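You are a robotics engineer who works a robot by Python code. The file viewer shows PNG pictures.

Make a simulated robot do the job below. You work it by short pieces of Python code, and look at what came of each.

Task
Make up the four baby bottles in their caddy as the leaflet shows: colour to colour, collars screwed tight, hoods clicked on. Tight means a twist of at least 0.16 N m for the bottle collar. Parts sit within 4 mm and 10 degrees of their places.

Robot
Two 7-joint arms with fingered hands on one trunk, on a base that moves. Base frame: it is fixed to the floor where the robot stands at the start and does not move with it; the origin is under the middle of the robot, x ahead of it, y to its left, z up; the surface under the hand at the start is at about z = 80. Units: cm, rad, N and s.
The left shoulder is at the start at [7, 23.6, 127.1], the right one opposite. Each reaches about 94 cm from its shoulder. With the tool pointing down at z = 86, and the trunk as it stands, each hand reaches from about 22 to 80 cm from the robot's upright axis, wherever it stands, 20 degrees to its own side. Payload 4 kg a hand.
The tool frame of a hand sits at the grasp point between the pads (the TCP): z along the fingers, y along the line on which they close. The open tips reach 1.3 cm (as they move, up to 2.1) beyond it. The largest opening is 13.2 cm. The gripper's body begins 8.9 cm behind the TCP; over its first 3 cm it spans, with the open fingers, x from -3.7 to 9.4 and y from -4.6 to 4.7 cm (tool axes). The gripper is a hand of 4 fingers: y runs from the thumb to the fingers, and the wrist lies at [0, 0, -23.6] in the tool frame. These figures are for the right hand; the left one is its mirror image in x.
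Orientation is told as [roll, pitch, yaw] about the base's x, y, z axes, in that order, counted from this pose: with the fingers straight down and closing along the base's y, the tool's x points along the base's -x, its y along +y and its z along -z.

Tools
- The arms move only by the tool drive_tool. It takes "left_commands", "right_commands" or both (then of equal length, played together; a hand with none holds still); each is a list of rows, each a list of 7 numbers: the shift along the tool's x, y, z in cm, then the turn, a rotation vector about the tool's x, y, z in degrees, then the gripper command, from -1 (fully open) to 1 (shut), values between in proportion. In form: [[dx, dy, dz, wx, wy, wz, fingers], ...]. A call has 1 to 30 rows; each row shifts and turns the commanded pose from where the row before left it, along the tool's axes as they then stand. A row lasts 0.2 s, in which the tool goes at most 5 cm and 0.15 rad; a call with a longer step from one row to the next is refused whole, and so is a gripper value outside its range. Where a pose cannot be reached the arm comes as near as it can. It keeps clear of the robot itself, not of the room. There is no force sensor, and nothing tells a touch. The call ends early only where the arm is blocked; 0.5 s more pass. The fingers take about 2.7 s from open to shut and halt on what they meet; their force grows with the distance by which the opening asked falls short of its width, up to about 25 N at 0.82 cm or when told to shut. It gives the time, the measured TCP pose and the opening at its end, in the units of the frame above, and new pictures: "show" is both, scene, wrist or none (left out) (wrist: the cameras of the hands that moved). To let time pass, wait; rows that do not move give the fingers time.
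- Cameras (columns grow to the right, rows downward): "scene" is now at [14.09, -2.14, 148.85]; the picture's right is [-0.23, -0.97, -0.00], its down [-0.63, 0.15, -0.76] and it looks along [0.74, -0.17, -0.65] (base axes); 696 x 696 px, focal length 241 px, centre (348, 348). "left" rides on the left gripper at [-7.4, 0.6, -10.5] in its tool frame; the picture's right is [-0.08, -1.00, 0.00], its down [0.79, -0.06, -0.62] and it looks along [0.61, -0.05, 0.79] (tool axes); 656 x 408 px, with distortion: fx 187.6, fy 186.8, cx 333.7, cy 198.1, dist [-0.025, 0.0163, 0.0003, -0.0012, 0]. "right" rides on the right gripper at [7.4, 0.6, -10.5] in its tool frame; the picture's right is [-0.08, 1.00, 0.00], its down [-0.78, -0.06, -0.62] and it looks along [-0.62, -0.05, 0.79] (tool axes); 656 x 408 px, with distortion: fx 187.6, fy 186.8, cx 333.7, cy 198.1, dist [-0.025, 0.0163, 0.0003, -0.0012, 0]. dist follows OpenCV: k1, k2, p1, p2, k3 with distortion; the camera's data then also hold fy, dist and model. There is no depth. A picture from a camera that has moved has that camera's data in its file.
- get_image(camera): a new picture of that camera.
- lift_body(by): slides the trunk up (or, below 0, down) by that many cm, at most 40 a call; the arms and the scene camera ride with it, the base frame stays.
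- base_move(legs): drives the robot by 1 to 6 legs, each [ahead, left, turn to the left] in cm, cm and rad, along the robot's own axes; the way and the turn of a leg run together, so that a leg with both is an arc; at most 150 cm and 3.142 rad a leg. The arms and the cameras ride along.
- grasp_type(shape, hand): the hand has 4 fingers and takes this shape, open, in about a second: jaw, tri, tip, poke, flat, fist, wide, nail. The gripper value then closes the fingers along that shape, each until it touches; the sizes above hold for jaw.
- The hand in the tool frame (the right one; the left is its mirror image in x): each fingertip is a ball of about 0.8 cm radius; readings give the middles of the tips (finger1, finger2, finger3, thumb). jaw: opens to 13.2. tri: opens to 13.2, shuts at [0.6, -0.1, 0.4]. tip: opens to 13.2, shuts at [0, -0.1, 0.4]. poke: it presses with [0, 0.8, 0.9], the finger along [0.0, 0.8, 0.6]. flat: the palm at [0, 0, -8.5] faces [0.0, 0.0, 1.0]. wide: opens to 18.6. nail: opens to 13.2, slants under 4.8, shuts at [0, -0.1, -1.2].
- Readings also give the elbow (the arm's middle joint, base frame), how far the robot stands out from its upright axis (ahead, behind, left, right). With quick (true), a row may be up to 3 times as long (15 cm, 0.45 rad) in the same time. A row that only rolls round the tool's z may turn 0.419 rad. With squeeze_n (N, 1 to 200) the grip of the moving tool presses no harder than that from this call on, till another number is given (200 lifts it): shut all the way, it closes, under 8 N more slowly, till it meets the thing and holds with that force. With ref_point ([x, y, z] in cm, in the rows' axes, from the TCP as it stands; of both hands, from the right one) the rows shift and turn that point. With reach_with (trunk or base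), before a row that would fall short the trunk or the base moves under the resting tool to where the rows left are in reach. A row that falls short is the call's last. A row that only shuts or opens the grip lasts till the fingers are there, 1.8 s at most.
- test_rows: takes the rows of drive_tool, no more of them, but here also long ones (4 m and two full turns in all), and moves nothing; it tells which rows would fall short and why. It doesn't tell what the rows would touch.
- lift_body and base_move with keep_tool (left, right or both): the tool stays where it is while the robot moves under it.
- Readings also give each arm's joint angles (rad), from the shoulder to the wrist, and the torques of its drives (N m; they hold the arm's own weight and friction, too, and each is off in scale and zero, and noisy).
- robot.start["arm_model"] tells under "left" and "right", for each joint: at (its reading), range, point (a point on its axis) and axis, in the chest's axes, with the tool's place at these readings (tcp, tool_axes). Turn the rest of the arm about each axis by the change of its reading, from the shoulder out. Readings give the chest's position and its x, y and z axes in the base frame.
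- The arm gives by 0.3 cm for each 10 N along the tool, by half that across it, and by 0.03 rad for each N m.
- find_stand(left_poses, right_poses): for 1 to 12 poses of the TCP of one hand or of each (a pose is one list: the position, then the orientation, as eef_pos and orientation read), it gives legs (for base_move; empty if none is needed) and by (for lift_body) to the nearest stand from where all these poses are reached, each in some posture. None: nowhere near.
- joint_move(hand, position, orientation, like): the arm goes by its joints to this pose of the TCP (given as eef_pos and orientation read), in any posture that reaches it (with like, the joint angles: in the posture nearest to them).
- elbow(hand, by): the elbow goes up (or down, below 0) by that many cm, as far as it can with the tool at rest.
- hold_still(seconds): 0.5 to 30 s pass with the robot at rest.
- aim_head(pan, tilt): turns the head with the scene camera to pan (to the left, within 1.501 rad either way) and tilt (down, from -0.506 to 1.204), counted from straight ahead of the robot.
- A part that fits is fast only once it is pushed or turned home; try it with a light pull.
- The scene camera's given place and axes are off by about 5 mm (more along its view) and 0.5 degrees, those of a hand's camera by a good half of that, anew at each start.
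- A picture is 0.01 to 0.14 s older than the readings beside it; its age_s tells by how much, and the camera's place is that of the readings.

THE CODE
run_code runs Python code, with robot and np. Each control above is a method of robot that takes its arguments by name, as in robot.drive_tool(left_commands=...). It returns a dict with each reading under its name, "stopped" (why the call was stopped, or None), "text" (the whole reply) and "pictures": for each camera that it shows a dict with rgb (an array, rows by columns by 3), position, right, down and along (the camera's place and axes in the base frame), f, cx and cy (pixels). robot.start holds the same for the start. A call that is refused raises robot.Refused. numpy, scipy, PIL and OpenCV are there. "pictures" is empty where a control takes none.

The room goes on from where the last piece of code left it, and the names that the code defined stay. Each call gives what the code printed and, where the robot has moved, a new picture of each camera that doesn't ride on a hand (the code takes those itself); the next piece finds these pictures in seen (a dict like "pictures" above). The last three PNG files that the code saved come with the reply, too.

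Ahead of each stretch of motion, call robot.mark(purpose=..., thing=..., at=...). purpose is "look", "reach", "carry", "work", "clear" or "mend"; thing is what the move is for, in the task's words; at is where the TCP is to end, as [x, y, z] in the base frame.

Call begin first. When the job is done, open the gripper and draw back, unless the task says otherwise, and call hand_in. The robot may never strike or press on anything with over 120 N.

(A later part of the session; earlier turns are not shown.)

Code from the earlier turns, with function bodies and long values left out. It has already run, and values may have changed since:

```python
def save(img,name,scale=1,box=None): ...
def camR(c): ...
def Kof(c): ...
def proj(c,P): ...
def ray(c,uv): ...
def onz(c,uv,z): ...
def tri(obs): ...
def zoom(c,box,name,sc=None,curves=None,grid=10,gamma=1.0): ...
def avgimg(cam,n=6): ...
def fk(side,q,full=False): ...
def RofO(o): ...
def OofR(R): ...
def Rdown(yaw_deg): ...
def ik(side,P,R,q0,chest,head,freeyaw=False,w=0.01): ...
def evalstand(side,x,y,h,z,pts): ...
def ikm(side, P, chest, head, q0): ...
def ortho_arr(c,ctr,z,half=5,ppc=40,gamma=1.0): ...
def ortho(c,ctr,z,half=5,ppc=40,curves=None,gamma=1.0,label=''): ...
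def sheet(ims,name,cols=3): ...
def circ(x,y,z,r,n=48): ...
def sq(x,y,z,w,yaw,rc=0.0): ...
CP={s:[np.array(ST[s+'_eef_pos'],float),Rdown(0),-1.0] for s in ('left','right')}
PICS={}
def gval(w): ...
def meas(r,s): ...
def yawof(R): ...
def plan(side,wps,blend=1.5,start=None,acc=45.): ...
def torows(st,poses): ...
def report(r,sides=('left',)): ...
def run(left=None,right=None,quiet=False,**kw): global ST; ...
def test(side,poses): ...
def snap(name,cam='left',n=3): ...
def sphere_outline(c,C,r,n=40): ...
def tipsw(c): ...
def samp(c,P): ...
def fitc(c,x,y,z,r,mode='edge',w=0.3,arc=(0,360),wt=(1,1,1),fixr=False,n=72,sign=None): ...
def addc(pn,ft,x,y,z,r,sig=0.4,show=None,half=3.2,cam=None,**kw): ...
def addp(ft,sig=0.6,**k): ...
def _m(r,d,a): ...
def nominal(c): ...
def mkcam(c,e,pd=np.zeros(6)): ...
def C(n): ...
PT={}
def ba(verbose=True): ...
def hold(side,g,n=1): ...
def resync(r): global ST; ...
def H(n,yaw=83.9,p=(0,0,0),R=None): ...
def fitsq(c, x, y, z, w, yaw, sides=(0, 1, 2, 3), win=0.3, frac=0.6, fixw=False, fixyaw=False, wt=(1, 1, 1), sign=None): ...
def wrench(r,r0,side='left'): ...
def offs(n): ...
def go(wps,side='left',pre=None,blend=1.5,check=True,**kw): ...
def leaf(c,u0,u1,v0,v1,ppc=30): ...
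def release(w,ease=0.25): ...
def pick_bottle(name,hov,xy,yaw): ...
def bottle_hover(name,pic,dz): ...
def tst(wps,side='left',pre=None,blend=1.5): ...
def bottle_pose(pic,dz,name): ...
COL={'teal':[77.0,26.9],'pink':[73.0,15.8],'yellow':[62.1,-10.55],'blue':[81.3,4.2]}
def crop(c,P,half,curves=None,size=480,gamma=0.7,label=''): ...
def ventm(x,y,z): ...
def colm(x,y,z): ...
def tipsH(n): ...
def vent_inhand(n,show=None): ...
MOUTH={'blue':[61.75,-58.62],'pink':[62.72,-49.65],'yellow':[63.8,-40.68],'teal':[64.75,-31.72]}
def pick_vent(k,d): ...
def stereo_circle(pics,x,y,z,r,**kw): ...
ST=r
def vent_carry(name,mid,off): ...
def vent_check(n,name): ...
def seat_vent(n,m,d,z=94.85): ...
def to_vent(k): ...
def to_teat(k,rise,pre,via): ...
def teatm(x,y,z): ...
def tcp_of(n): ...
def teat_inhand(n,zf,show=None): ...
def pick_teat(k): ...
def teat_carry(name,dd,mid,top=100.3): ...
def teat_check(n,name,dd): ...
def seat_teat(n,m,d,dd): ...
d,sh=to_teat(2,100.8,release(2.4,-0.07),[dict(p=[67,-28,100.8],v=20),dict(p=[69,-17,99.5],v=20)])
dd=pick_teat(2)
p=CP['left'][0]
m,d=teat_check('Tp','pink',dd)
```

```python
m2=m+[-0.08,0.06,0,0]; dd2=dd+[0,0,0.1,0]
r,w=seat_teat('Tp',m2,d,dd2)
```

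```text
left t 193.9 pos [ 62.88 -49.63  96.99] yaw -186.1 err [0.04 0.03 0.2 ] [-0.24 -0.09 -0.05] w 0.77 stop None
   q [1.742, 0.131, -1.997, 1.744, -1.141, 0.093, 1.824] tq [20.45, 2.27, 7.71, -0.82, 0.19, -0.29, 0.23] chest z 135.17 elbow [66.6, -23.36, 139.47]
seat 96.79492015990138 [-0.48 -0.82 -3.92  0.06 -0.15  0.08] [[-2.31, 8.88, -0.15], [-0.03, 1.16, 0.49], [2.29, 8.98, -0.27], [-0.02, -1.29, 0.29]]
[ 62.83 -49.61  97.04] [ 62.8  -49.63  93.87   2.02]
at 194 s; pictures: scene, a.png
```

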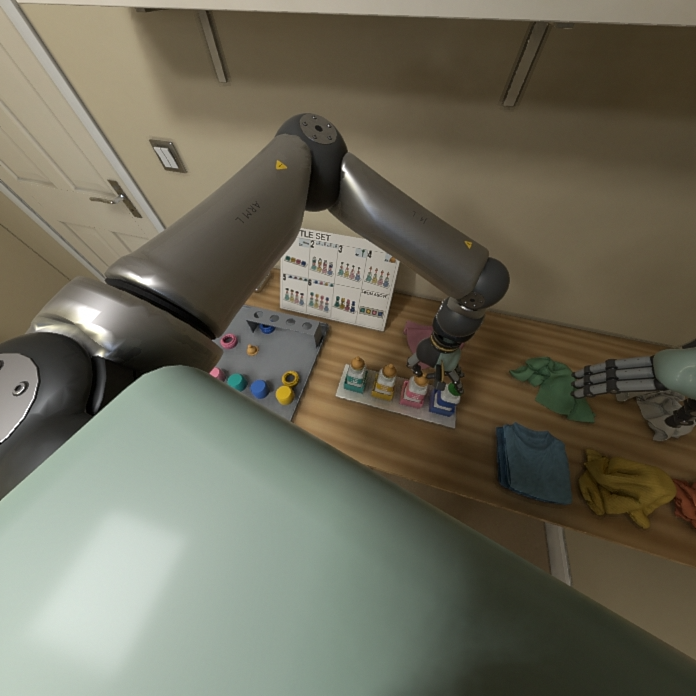

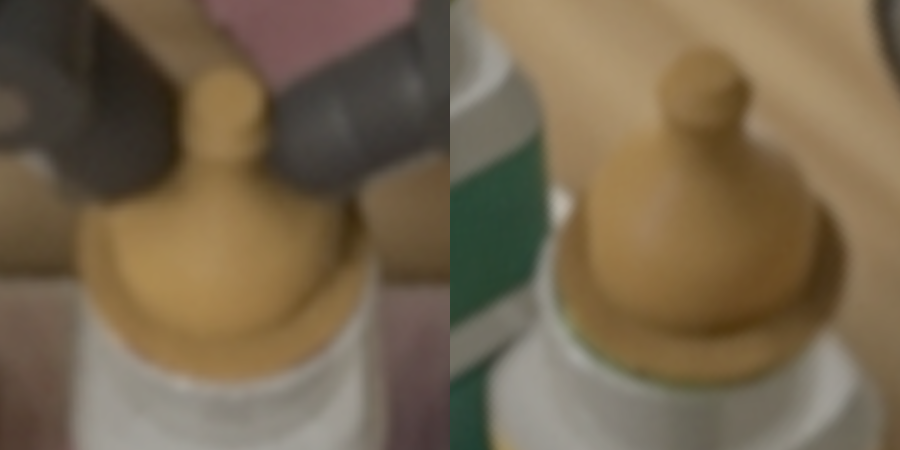

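```python
d,sh=to_teat(1,100.8,release(2.4,0.1),[dict(p=[67,-28,100.8],v=20),dict(p=[69,-17,99.5],v=20)]); snap('S17','scene'); snap('R14','right')
sheet([sh[0].resize((400,400)),crop(C('R14'),MOUTH['pink']+[94.5],3.5,size=400)],'b.png')
dd=pick_teat(1)
```

```text
left t 200.5 pos [71.11  6.06 86.74] yaw -186.1 err [ 0.03  0.05 -0.26] [-0.47 -0.07 -0.11] w 2.09 stop None
   q [1.714, 1.496, -2.283, 1.724, -0.998, -0.068, 0.429] tq [10.89, -1.07, 8.04, 0.13, -0.12, -0.01, 0.15] chest z 134.91 elbow [49.65, 17.09, 133.69]
T1h teat1 [71.14  6.19 80.6   2.03] 0.013
offs [ 0.01  0.06 -0.2 ] [[-2.31, 10.27, -1.13], [0.03, 1.93, 0.59], [2.29, 9.85, -0.87], [0.04, -1.96, 0.4]]
grasp [71.12  6.2  83.99]
left t 203.2 pos [71.13  6.29 83.84] yaw -186.1 err [ 0.01  0.09 -0.15] [-0.47 -0.07 -0.11] w 0.37 stop None
   q [1.602, 1.45, -2.267, 1.676, -0.901, -0.058, 0.429] tq [11.31, 0.43, 7.27, 0.12, 0.04, -0.03, 0.16] chest z 134.64 elbow [50.93, 16.04, 133.15]
[[-2.33, 9.0, -0.29], [-0.05, 1.11, 0.63], [2.3, 8.91, -0.1], [0.07, -1.31, 0.38]] [-1.25  1.19 -1.01 -0.4  -0.53  0.02]
flange in hand [ 0.16  0.05 -3.28  2.02] 0.01191626349507513
left t 204.4 pos [71.05  6.49 86.7 ] yaw -186.1 err [-0.07  0.29 -0.29] [-0.47 -0.07 -0.11] w 0.37 stop None
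   q [1.658, 1.51, -2.213, 1.724, -1.012, -0.072, 0.417] tq [10.55, -0.69, 7.92, 0.14, -0.05, -0.05, 0.18] chest z 134.64 elbow [49.15, 17.23, 133.06]
[[-2.32, 8.69, -0.09], [-0.05, 1.11, 0.63], [2.3, 8.91, -0.1], [0.07, -1.31, 0.38]]
flange in hand [ 0.13  0.07 -3.28  2.02] 0.011184430917909216
at 204 s; pictures: scene, b.png, a.png
```

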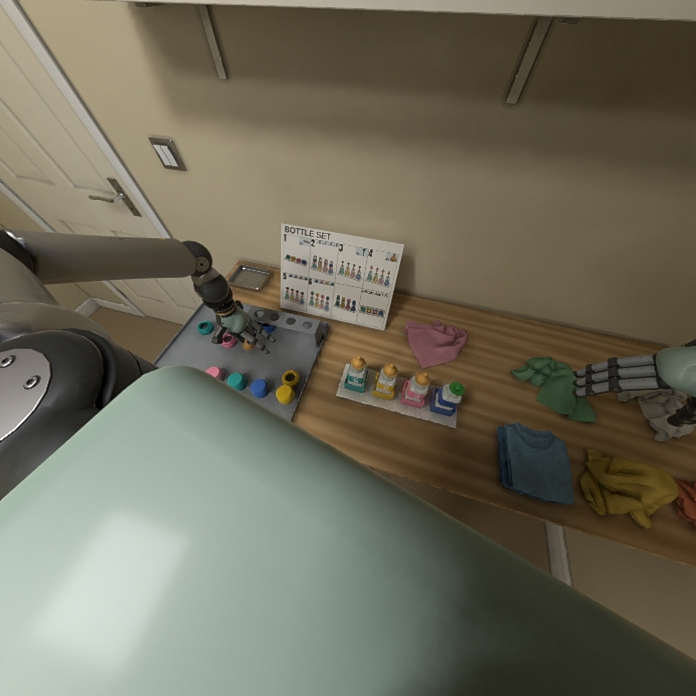

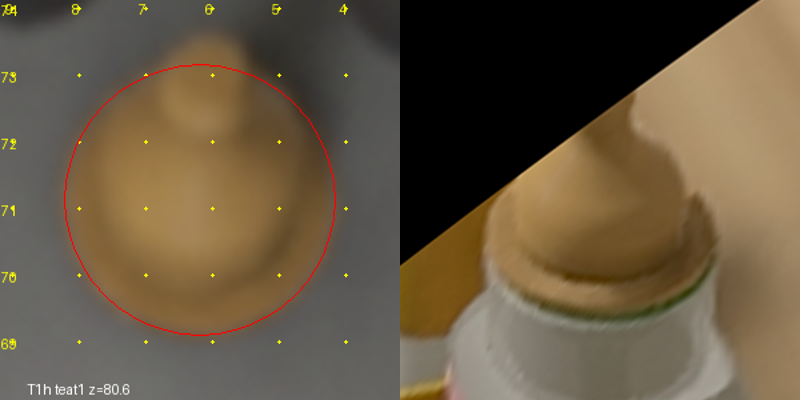

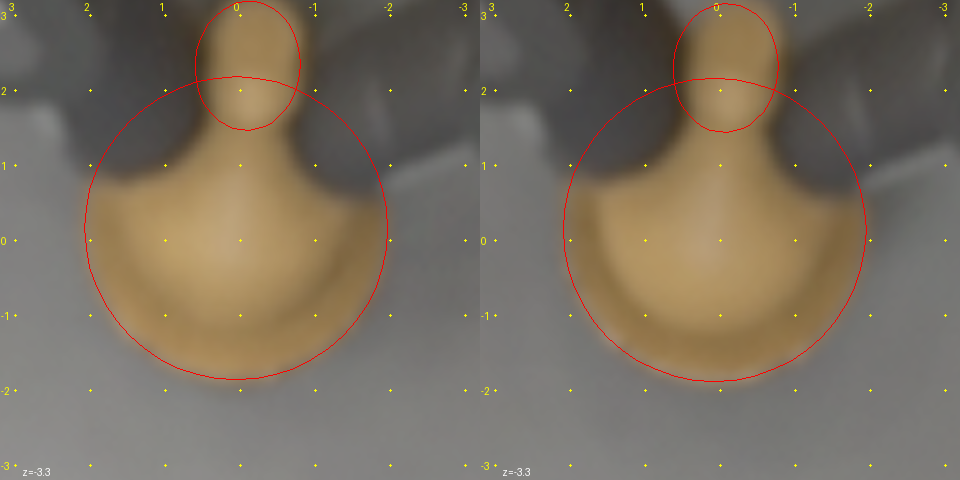

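```python
p=CP['left'][0]
r=teat_carry('blue',dd,[[p[0],p[1]-0.5,90],[70.5,-17,99],[67,-28,102.6]],top=102.6)
m,d=teat_check('Tb','blue',dd)
```

```text
left t 209.7 pos [ 61.64 -58.74  98.58] yaw -186.1 err [-0.05  0.15  0.08] [-0.35 -0.08 -0.11] w 0.37 stop None
   q [1.744, -0.113, -1.943, 1.45, -1.196, 0.209, 1.801] tq [22.43, 2.58, 8.05, -2.38, 0.1, -0.08, 0.16] chest z 134.41 elbow [63.32, -31.43, 139.66]
tcp [ 61.62 -58.76  98.58] offs [-0.06  0.13  0.08]
vent [ 61.78 -58.64  93.62   2.  ] 0.013612239952259575 flange [ 61.79 -58.71  95.31   2.02] 0.008452560815214172 diff [-0.01  0.06]
at 210 s; pictures: scene, a.png
```

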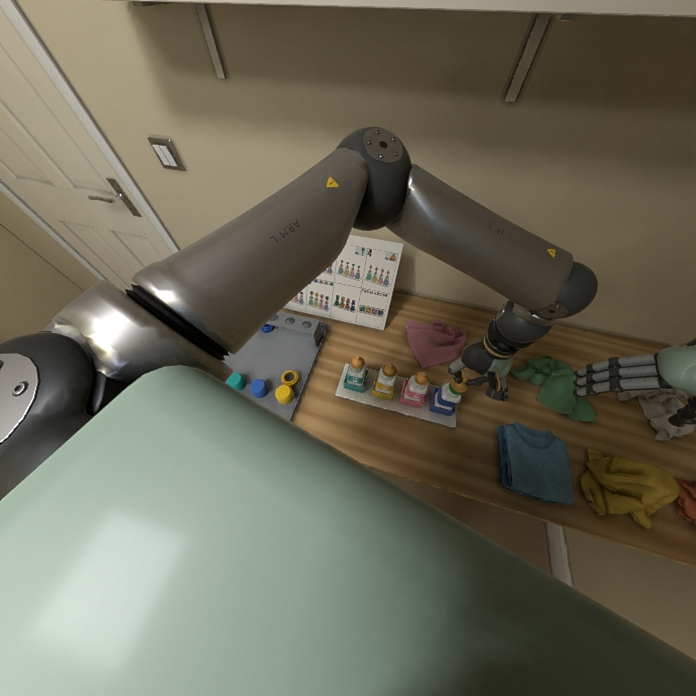

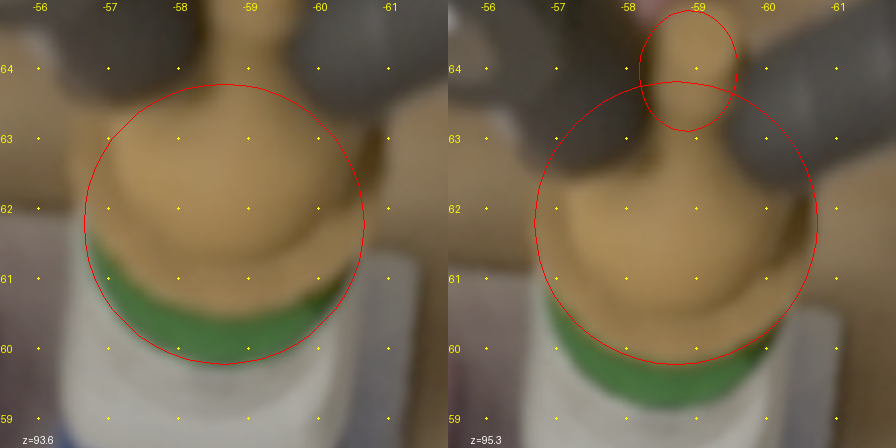

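```python
m2=m+[-0.03,0.06,0,0]; dd2=dd+[0,0,0.1,0]
r,w=seat_teat('Tb',m2,d,dd2)
snap('R15','right'); crop(C('R15'),MOUTH['blue']+[94.5],3.5,size=500).save('b.png')
print('yellow collar',COL['yellow'],PT['ycollar0'])
c=C('T4h'); sheet([ortho(c,(60,-10.5),z,6,45,gamma=0.6) for z in (82.2,80.4)]+[ortho(C('V4h'),(60,-10.5),82.2,6,45,gamma=0.6)],'c.png')
```

```text
left t 210.8 pos [ 61.64 -58.9   96.99] yaw -186.1 err [-0.01 -0.11  0.26] [-0.37 -0.19 -0.11] w 0.39 stop None
   q [1.714, -0.122, -1.96, 1.429, -1.18, 0.188, 1.789] tq [22.13, 2.6, 7.83, -1.29, 0.14, -0.2, 0.16] chest z 134.42 elbow [63.4, -31.65, 138.24]
seat 96.72722148278322 [-1.78  1.49 -0.85 -0.47 -0.48 -0.01] [[-2.32, 8.69, -0.09], [-0.05, 1.11, 0.63], [2.3, 8.91, -0.1], [0.07, -1.31, 0.38]]
[ 61.63 -58.9   96.98] [ 61.85 -58.9   93.87   2.02]
yellow collar [np.float64(62.04297253650789), np.float64(-10.631067699152904)] [ 62.1  -10.59  82.89]
at 211 s; pictures: scene, a.png, b.png, c.png
```

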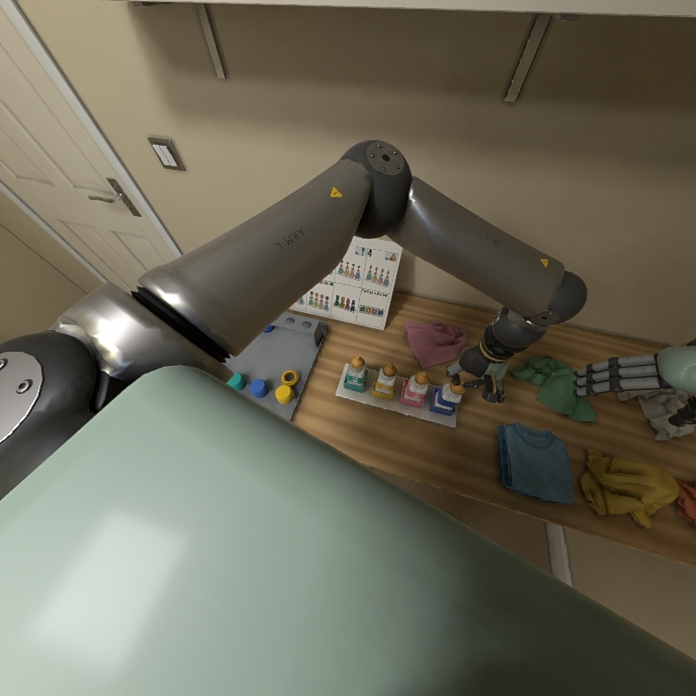

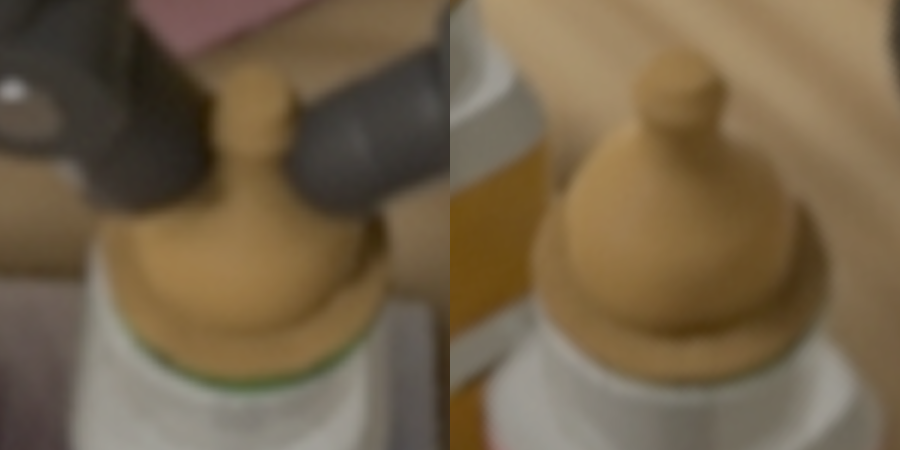

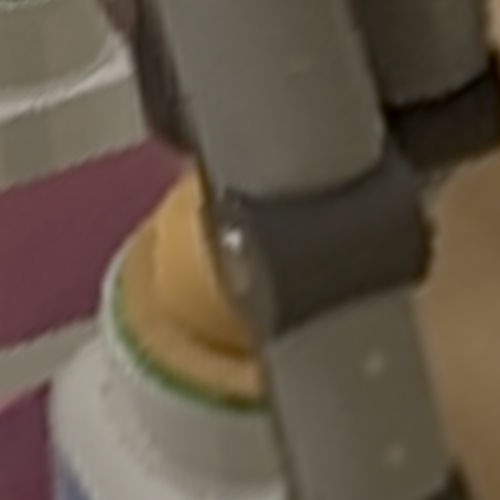

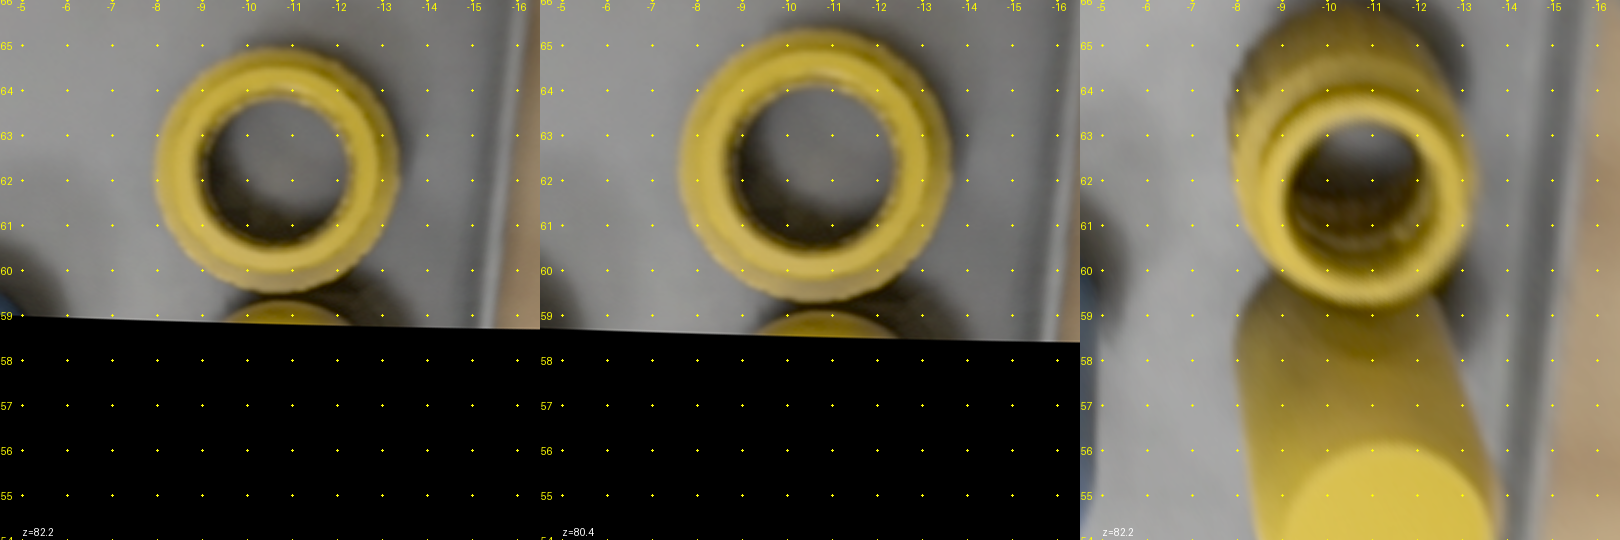

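```python
p=CP['left'][0].copy(); r0=ST
r=go([dict(p=p+[-0.06,0.22,0.08],v=1),dict(p=p+[-0.06,0.22,-0.1],v=1)],blend=0); print(wrench(r,r0))
snap('Tb3'); c=C('Tb3'); snap('R16','right')
sheet([crop(c,MOUTH['blue']+[94.5],3,size=450),crop(C('R16'),MOUTH['blue']+[94.5],3.5,size=450)],'a.png')
```

```text
left t 211.6 pos [ 61.72 -58.6   96.88] yaw -186.1 err [ 0.13 -0.03  0.25] [-0.35 -0.08 -0.11] w 0.39 stop None
   q [1.714, -0.115, -1.958, 1.442, -1.18, 0.183, 1.794] tq [20.18, 2.85, 6.97, -0.9, 0.06, -0.05, 0.15] chest z 134.41 elbow [63.38, -31.25, 138.53]
[-0.14  0.72 -3.35 -0.11  0.11 -0.01]
at 212 s; pictures: scene, a.png
```

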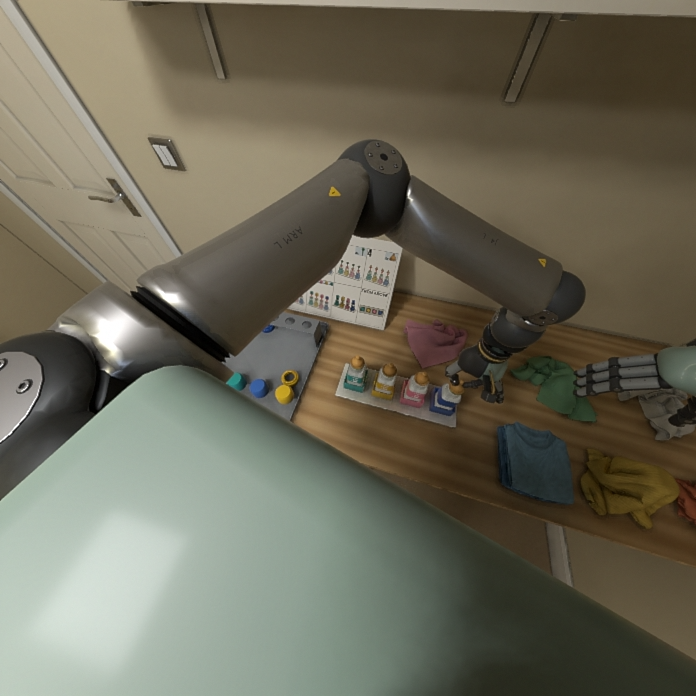

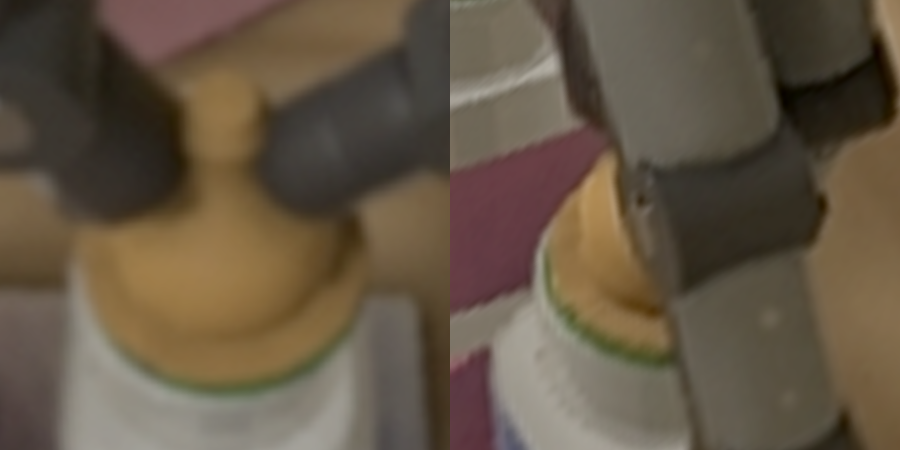

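```python
def toolpt(n,uv,xplane):
    h=H(n,R=np.eye(3)); d=ray(h,uv)[0]; t=(xplane-h['position'][0])/d[0]; return h['position']+t*d
for n,w,f,th in (('L0',13.2,[(196,150),(176,185)],[(441,197),(443,232)]),('L1',7.4,[(224,151),(177,185)],[(408,196),(443,232)]),('L2',4.3,[(253,151),(203,180)],[(392,195),(438,231)]),('V4h',3.0,[(261,151),(212,179)],[(380,193),(432,229)])):
    print(n,w,'finger',[toolpt(n,u,-3.15) for u in f],'thumb',[toolpt(n,u,-1.05) for u in th],PICS[n]['tips'][[0,3]].tolist())
print('mid joint outer edge',toolpt('L1',(154,190),-3.15),toolpt('L2',(181,186),-3.15),toolpt('L1',(474,246),-1.05),toolpt('L2',(461,243),-1.05))
print('dist joint outer edge',toolpt('L1',(210,153),-3.15),toolpt('L1',(423,203),-1.05))
sheet([ortho(C(n),(62,-14),z,4,50,gamma=0.7,label=n) for z in (80.4,81.6) for n in ('T4h','V4h','L0','L15')],'a.png',4)
sheet([ortho(C(n),(81,5),z,7,35,gamma=0.6,label=n) for n,z in (('N0',88.8),('T1h',80.4),('T1h',82.89),('T2h',80.4),('T2h',82.89),('T1h',88.8))],'b.png',3)
```

```text
L0 13.2 finger [array([-3.15,  6.95, -1.75]), array([-3.15,  5.95, -4.87])] thumb [array([-1.05, -7.1 , -1.65]), array([-1.05, -5.8 , -4.64])] [[-2.29, 7.38, 0.55], [0.01, -7.7, 0.41]]
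L1 7.4 finger [array([-3.15,  5.58, -1.64]), array([-3.15,  5.92, -4.86])] thumb [array([-1.05, -4.93, -1.76]), array([-1.05, -5.8 , -4.64])] [[-2.32, 4.51, 0.5], [-0.03, -4.6, 0.39]]
L2 4.3 finger [array([-3.15,  4.16, -1.41]), array([-3.15,  5.17, -4.42])] thumb [array([-1.05, -3.92, -1.76]), array([-1.05, -5.57, -4.59])] [[-2.31, 2.77, 0.49], [0.02, -3.27, 0.37]]
V4h 3.0 finger [array([-3.15,  3.76, -1.34]), array([-3.15,  4.87, -4.3 ])] thumb [array([-1.05, -3.2 , -1.63]), array([-1.05, -5.3 , -4.47])] [[-2.31, 2.15, 0.51], [-0.02, -2.4, 0.31]]
mid joint outer edge [-3.15  6.48 -5.26] [-3.15  5.74 -4.91] [-1.05 -6.94 -5.43] [-1.05 -6.38 -5.29]
dist joint outer edge [-3.15  6.13 -1.98] [-1.05 -5.65 -2.37]
at 212 s; pictures: a.png, b.png
```

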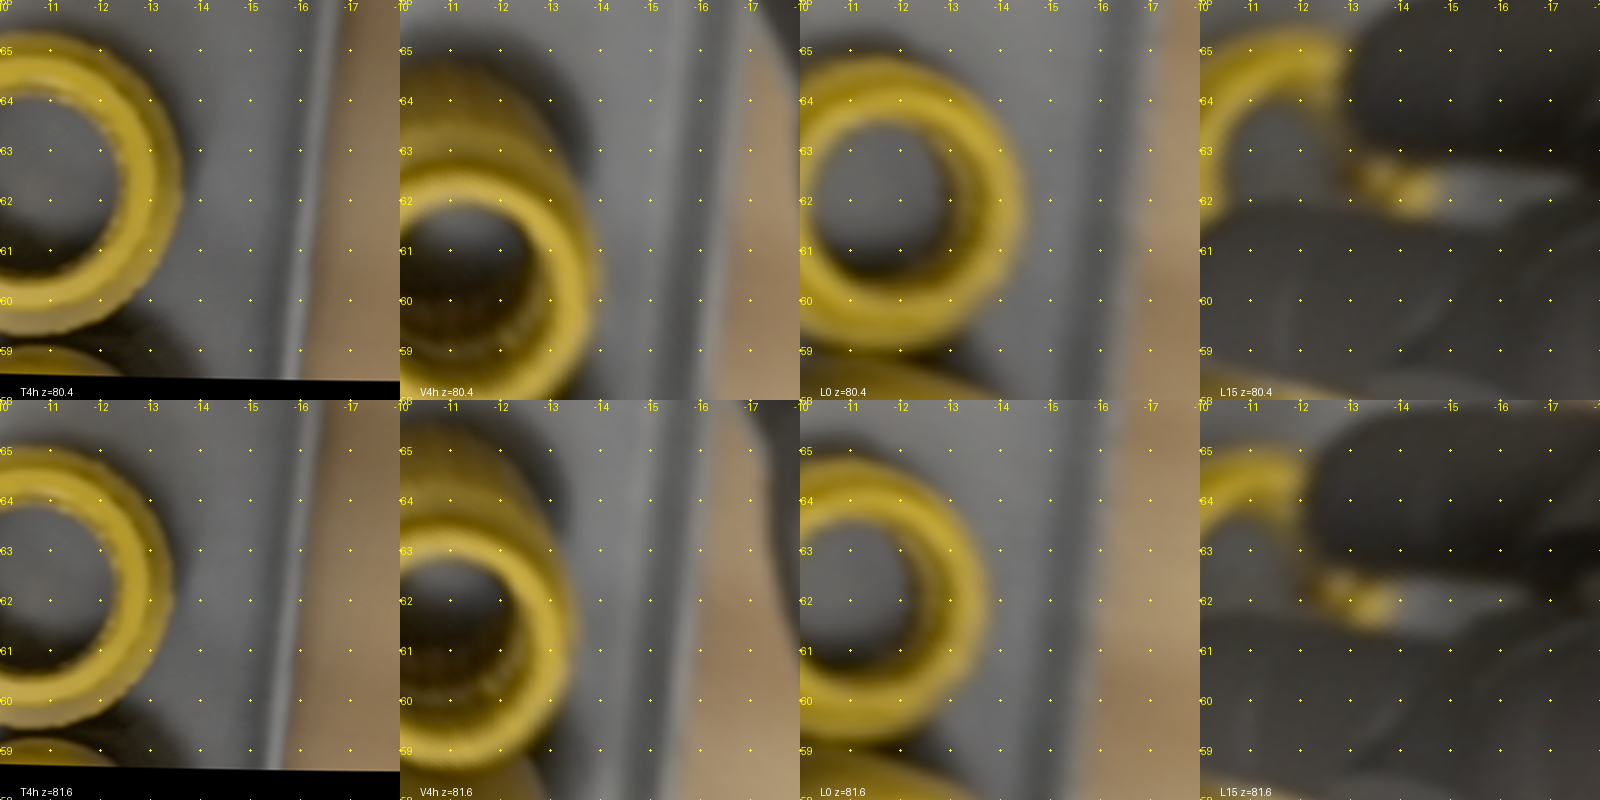

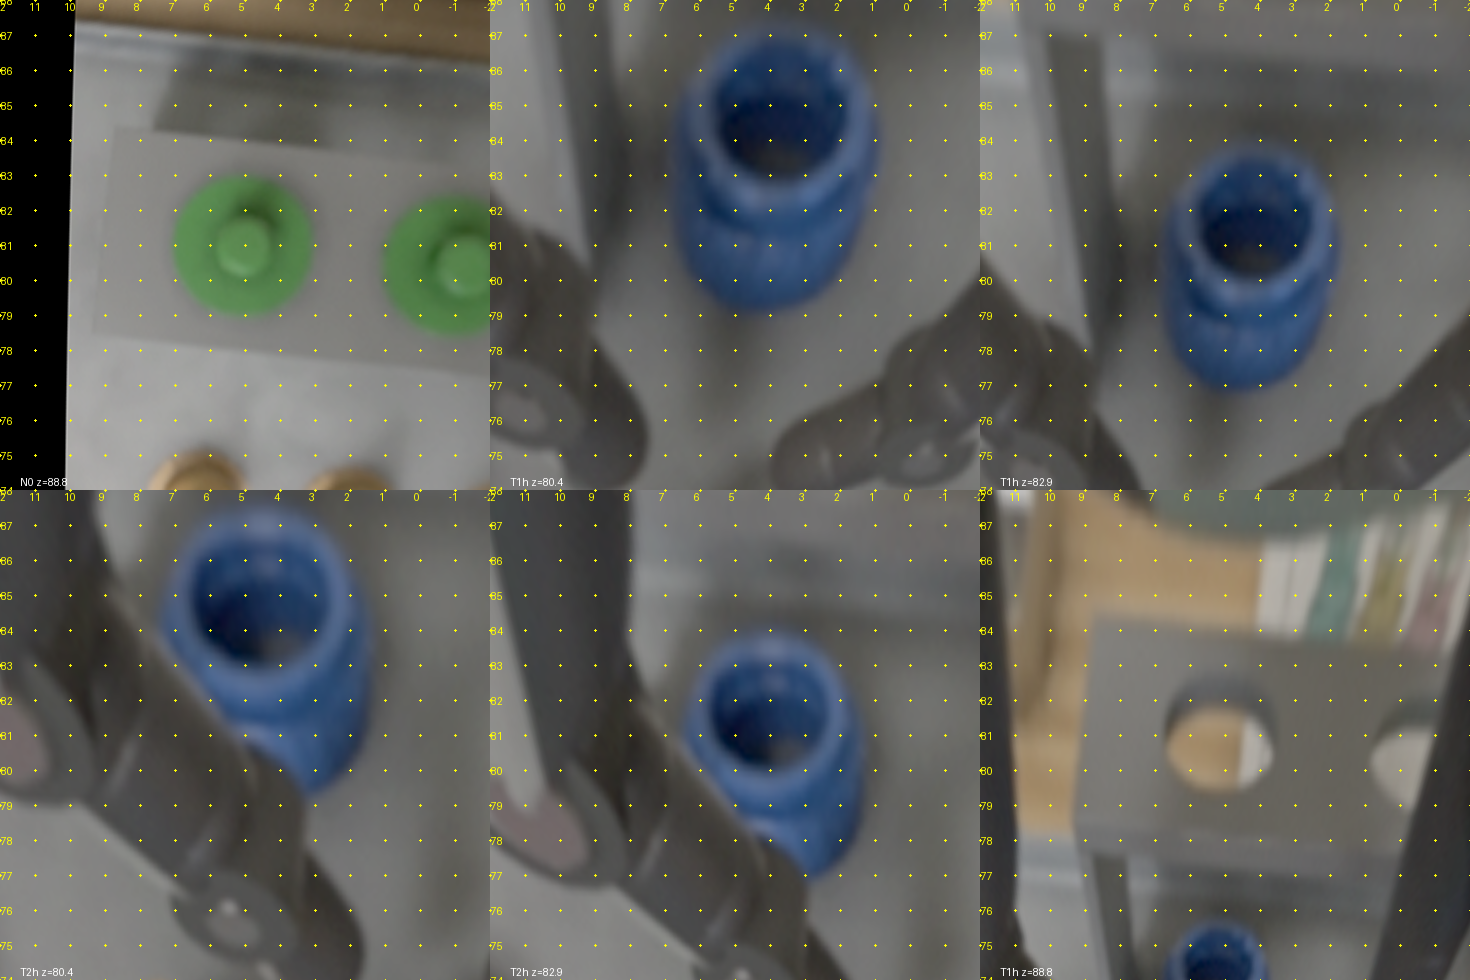

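```python
COL.update(pink=[72.85,15.45],teal=[76.82,26.41],yellow=[62.1,-10.6],blue=[81.65,4.05])
robot.mark(purpose='clear',thing='teat',at=[62.5,-52,101.5])
p=CP['left'][0]
r=go([dict(p=[p[0],p[1],101],v=12),dict(p=[p[0]+1,p[1]+6,101.5],v=15)],pre=release(2.4,0.1),blend=0.8)
r=robot.grasp_type(shape='jaw',hand='left'); ST=r; CP['left'][2]=-1.0
snap('K0'); snap('R17','right')
robot.mark(purpose='reach',thing='pink collar',at=COL['pink']+[82])
v=COL['pink']
r=go([dict(p=[67,-28,101.3],v=22,g=gval(10)),dict(p=[70,-12,98.5],v=22,g=gval(8)),dict(p=[v[0],v[1]-1,92],v=22,g=gval(7.2)),dict(p=[v[0],v[1]-0.15,86.5],v=12)],blend=1.5)
n='Cp'; snap(n); sh=[]
d=addc(n,'pink collar0',*v,82.89,1.68,show=sh,cam=C(n),sign=(1,0,0),w=0.25,half=3.5,sig=0.6); print('offs',offs(n),r['left_fingertips'])
save(PICS[n]['rgb'],'b.png',2)
sheet([sh[0].resize((400,400))]+[crop(C('K0'),MOUTH[k]+[94.5],3,size=400) for k in ('blue','pink','yellow')],'a.png',4)
```

```text
left t 215.2 pos [ 62.81 -52.46 101.65] yaw -186.1 err [0.22 0.11 0.15] [-0.3  -0.14 -0.11] w 2.56 stop None
   q [1.796, 0.084, -1.902, 1.688, -1.229, 0.18, 1.827] tq [22.08, 2.78, 8.73, -1.03, 0.12, -0.21, 0.13] chest z 134.79 elbow [65.99, -24.82, 141.56]
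left t 221.1 pos [72.87 15.35 86.2 ] yaw -186.1 err [ 0.02  0.05 -0.3 ] [-0.37 -0.19 -0.11] w 7.12 stop None
   q [1.688, 1.524, -2.279, 1.457, -0.976, 0.073, 0.18] tq [9.82, -1.59, 7.81, -0.77, -0.11, -0.18, 0.24] chest z 134.78 elbow [48.81, 17.32, 133.28]
Cp pink collar0 [72.92 15.38 82.89  1.69] 0.011
offs [-0.01 -0.02 -0.28] [[-2.28, 4.37, 0.49], [0.04, 4.32, 0.52], [2.25, 4.48, 0.44], [0.04, -4.43, 0.27]]
at 221 s; pictures: scene, b.png, a.png
```

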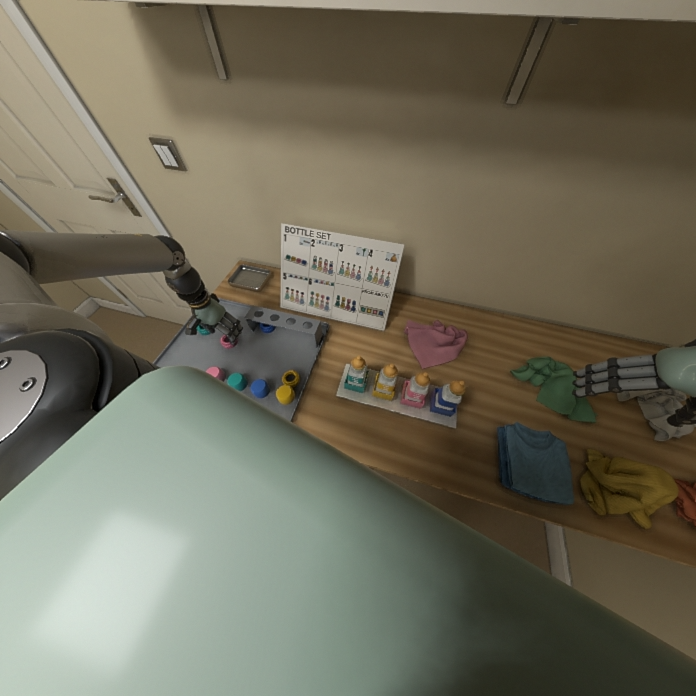

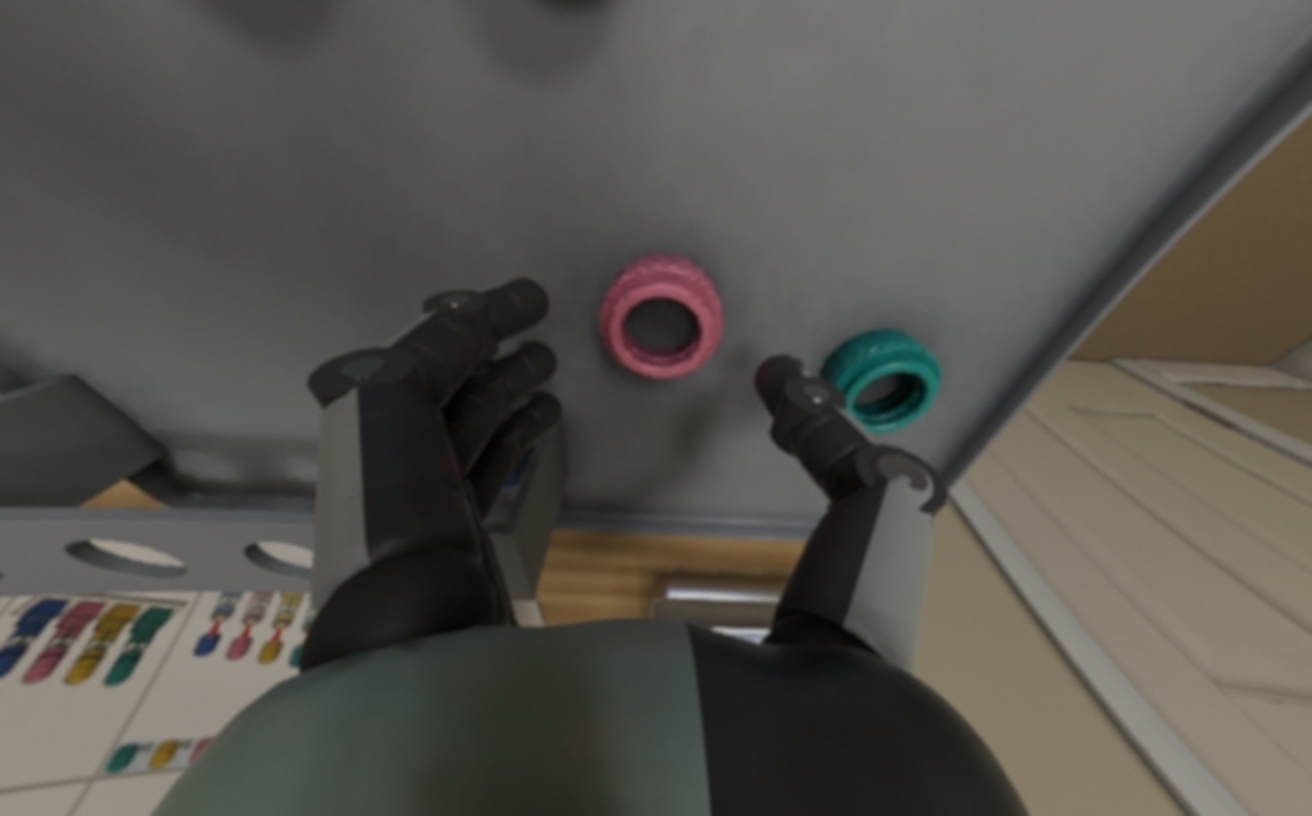

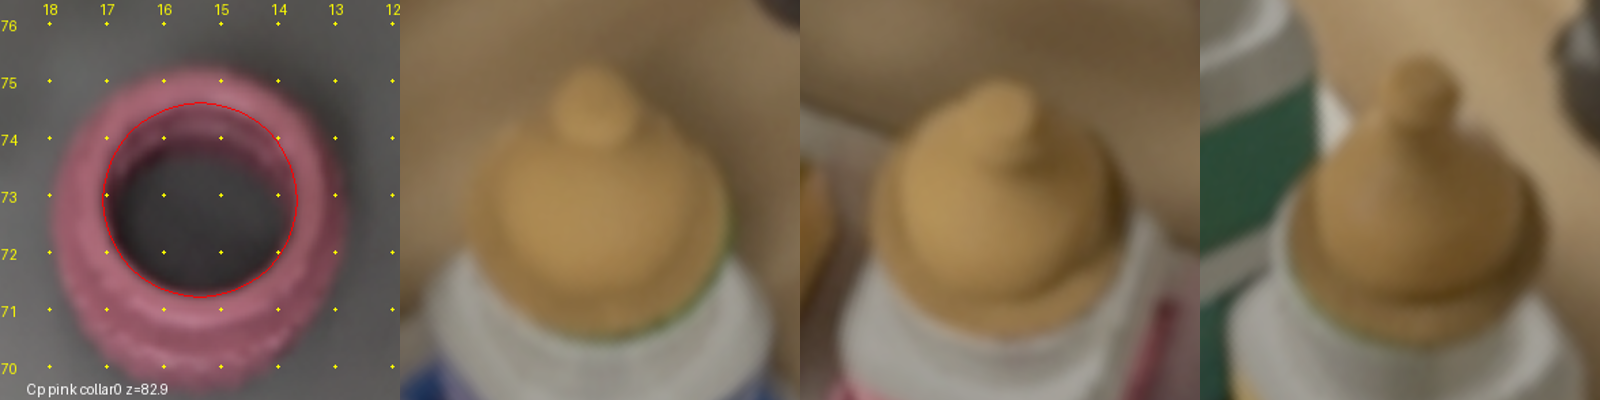

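```python
def collar_inhand(n,zt,yaw,show=None):
    h=H(n,yaw); d,e=fitc(h,0,0,zt,1.69,sign=(1,0,0),w=0.45)
    if show is not None: show.append(ortho(h,(0,0),zt,4.2,55,curves=[circ(*d),circ(d[0],d[1],zt,2.2),circ(d[0],d[1],zt-2.48,2.68)],gamma=0.6))
    print('collar in hand',d,e); return d
def pick_collar(name,n,d,yaw,z=81.98,sq_=10,w=6.5):
    o=offs(n); o[2]=(o[2]*2-0.2)/3
    g=np.array([d[0],d[1],z])-o; r0=ST; print('grasp',g)
    pp=plan('left',[dict(p=g+[0,0,2.0],v=6,g=gval(w)),dict(p=g,v=5)],blend=0.3)
    r=run(left=pp+[(pp[-1][0],pp[-1][1],1.0)]*3,squeeze_n=sq_); tp=r['left_fingertips']; print(tp,wrench(r,r0))
    snap(n+'g'); zt=82.89-tcp_of(n+'g')[2]; sh=[]; collar_inhand(n+'g',zt,yaw,sh)
    robot.mark(purpose='carry',thing=name+' collar',at=[g[0],g[1],86])
    r=go([dict(p=g+[0,0,3.5],v=7)],blend=0); print(r['left_fingertips'])
    snap(n+'u'); dd=collar_inhand(n+'u',zt,yaw,sh); sheet(sh,'a.png'); return dd
dd=pick_collar('pink','Cp',d,174)
```

```text
grasp [72.93 15.4  82.23]
left t 224.0 pos [73.07 15.49 82.23] yaw -186.1 err [ 0.14  0.09 -0.  ] [-0.37 -0.19 -0.11] w 4.37 stop None
   q [1.489, 1.442, -2.238, 1.382, -0.824, 0.122, 0.218] tq [10.81, 2.9, 6.91, -1.57, -0.09, -0.19, 0.18] chest z 134.75 elbow [51.0, 16.12, 132.3]
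[[-2.25, 2.06, 0.56], [-0.01, 3.33, 0.61], [2.3, 2.3, 0.5], [-0.03, -3.63, 0.44]] [-3.89  4.01  3.37 -1.03 -1.24 -0.05]
collar in hand [0.07 0.22 0.67 1.71] 0.010193248242652553
left t 225.1 pos [73.08 15.38 85.58] yaw -186.1 err [ 0.15 -0.02 -0.15] [-0.38 -0.31 -0.11] w 4.09 stop None
   q [1.566, 1.513, -2.173, 1.44, -0.96, 0.08, 0.178] tq [10.09, 0.57, 7.22, -1.22, -0.06, -0.03, 0.15] chest z 134.75 elbow [49.06, 17.33, 132.84]
[[-2.29, 2.26, 0.46], [0.02, 3.16, 0.51], [2.3, 2.19, 0.65], [-0.05, -3.33, 0.37]]
collar in hand [0.06 0.08 0.67 1.72] 0.012399995338791991
at 225 s; pictures: scene, a.png
```

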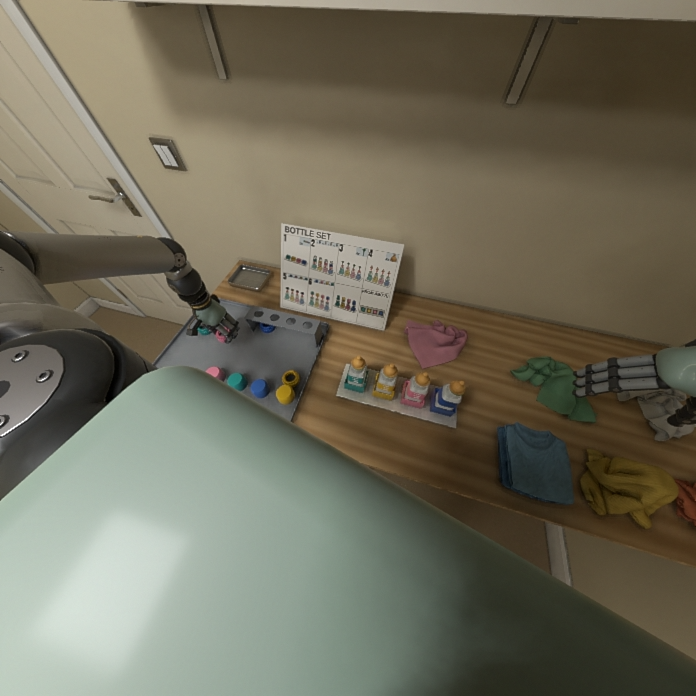

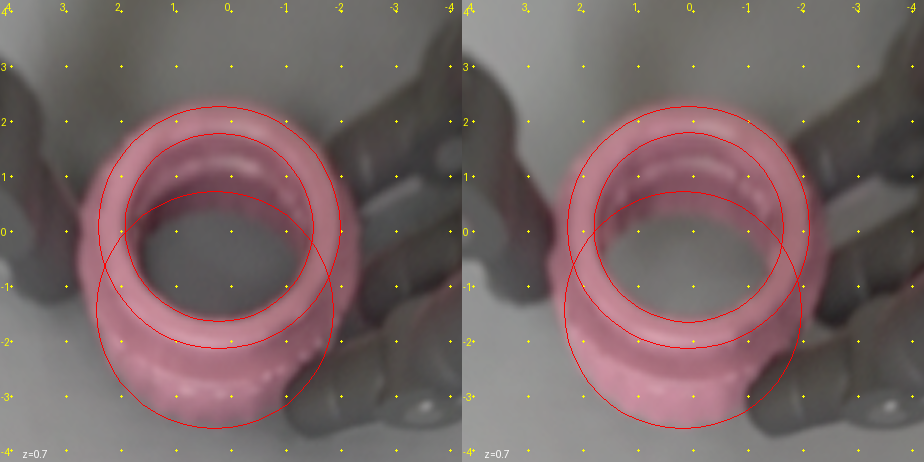

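```python
def rotz(v,deg):
    c,s=np.cos(np.radians(deg)),np.sin(np.radians(deg)); return np.array([c*v[0]-s*v[1],s*v[0]+c*v[1]])
CY=228
off=rotz(dd,CY-174); m=np.array([62.78,-49.65])-off-[-0.03,0.08]
robot.mark(purpose='carry',thing='pink collar',at=[m[0],m[1],94.5])
p=CP['left'][0]
r=go([dict(p=[p[0]-0.5,p[1],92.5],v=14),dict(p=[70,-15,99],yaw=200,v=22),dict(p=[67,-27,101],yaw=212,v=22),dict(p=[m[0],m[1],100.8],yaw=CY,v=22),dict(p=[m[0],m[1],99.3],v=8)],blend=0.7)
def collar_check(n,name,dd):
    snap(n); c=C(n); t=tcp_of(n); yw=yawof(CP['left'][1]); print('tcp',t,'offs',offs(n))
    f,e=fitc(c,*MOUTH[name],93.75,2.02,sign=(0,0,-1),arc=(yw-55,yw+55),fixr=True,w=0.45,n=40)
    d,e2=fitc(c,t[0],t[1],t[2]+dd[2],1.7,sign=(1,0,0),w=0.35)
    print('flange',f,e,'collar',d,e2,'diff',(f-d)[:2])
    sheet([ortho(c,f[:2],93.75,4,60,curves=[circ(*f)],gamma=0.6),ortho(c,f[:2],d[2],4,60,curves=[circ(*d),sphere_outline(c,np.array([f[0],f[1],96.9]),0.55)],gamma=0.6)],'a.png')
    return f,d
f,d=collar_check('Cp1','pink',dd); snap('S18','scene'); snap('R18','right')
```

```text
left t 230.5 pos [ 62.86 -49.54  99.41] yaw -132.0 err [0.02 0.29 0.11] [-0.05  0.2  -0.01] w 4.08 stop None
   q [1.747, 0.154, -1.909, 1.752, -1.232, 0.115, 2.759] tq [22.5, 2.5, 8.7, -1.35, -0.06, -0.07, 0.11] chest z 134.71 elbow [66.83, -22.95, 139.89]
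tcp [ 62.74 -49.66  99.41] offs [-0.1   0.17  0.11]
flange [ 62.82 -49.51  93.75   2.02] 0.013124870275171396 collar [ 62.74 -49.49 100.07   1.72] 0.020686174953080227 diff [ 0.08 -0.02]
at 231 s; pictures: scene, a.png
```

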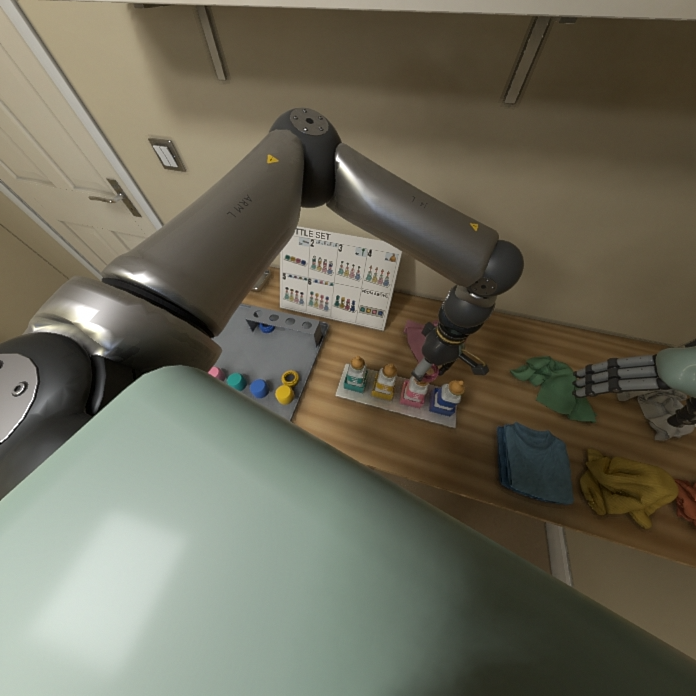

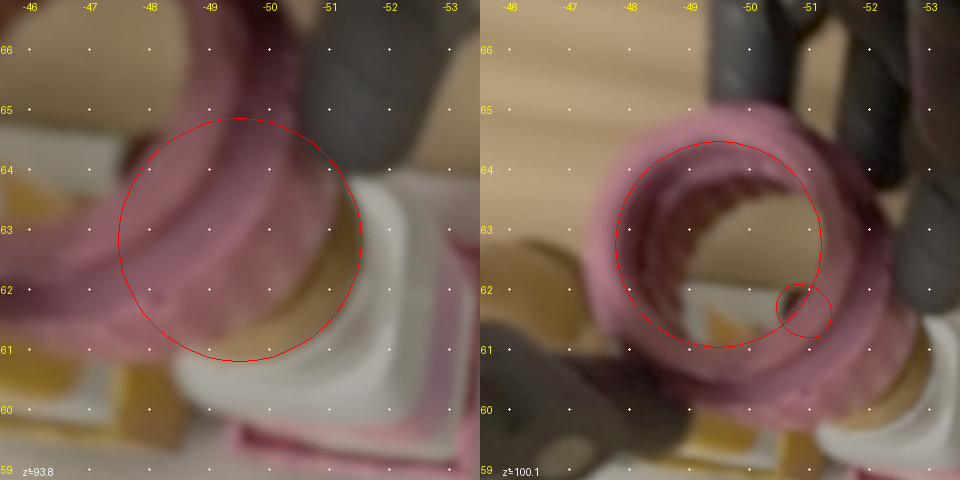

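```python
p=CP['left'][0]+[0.05,-0.05,0]
r0=go([dict(p=[p[0],p[1],96.0],v=5)])
def collar_look(n,name,dd,extra=()):
    snap(n); c=C(n); t=tcp_of(n)
    d,e2=fitc(c,t[0],t[1],t[2]+dd[2],2.2,wt=(1,1,1),w=0.25)
    print('tcp',t,'collar rim',d,e2)
    cv=[sphere_outline(c,np.array([d[0],d[1],96.9]),0.55),circ(*d),circ(d[0],d[1],91.2,2.02)]
    sheet([crop(c,[t[0],t[1],94.8],4,cv,size=520,gamma=0.6)]+[crop(C(k),[t[0],t[1],94.5],4,size=520,gamma=0.6) for k in extra],'a.png')
snap('R19','right'); collar_look('Cp2','pink',dd,['R19'])
```

```text
left t 231.7 pos [ 63.06 -49.71  96.14] yaw -132.0 err [0.17 0.17 0.14] [ 0.03  0.12 -0.01] w 4.08 stop None
   q [1.686, 0.141, -1.944, 1.712, -1.199, 0.063, 2.731] tq [22.51, 1.99, 8.84, -0.57, 0.08, -0.19, 0.15] chest z 134.71 elbow [66.88, -23.21, 137.63]
tcp [ 62.99 -49.75  96.09] collar rim [ 63.01 -49.58  96.75   2.22] 0.031158374544143053
at 232 s; pictures: scene, a.png
```

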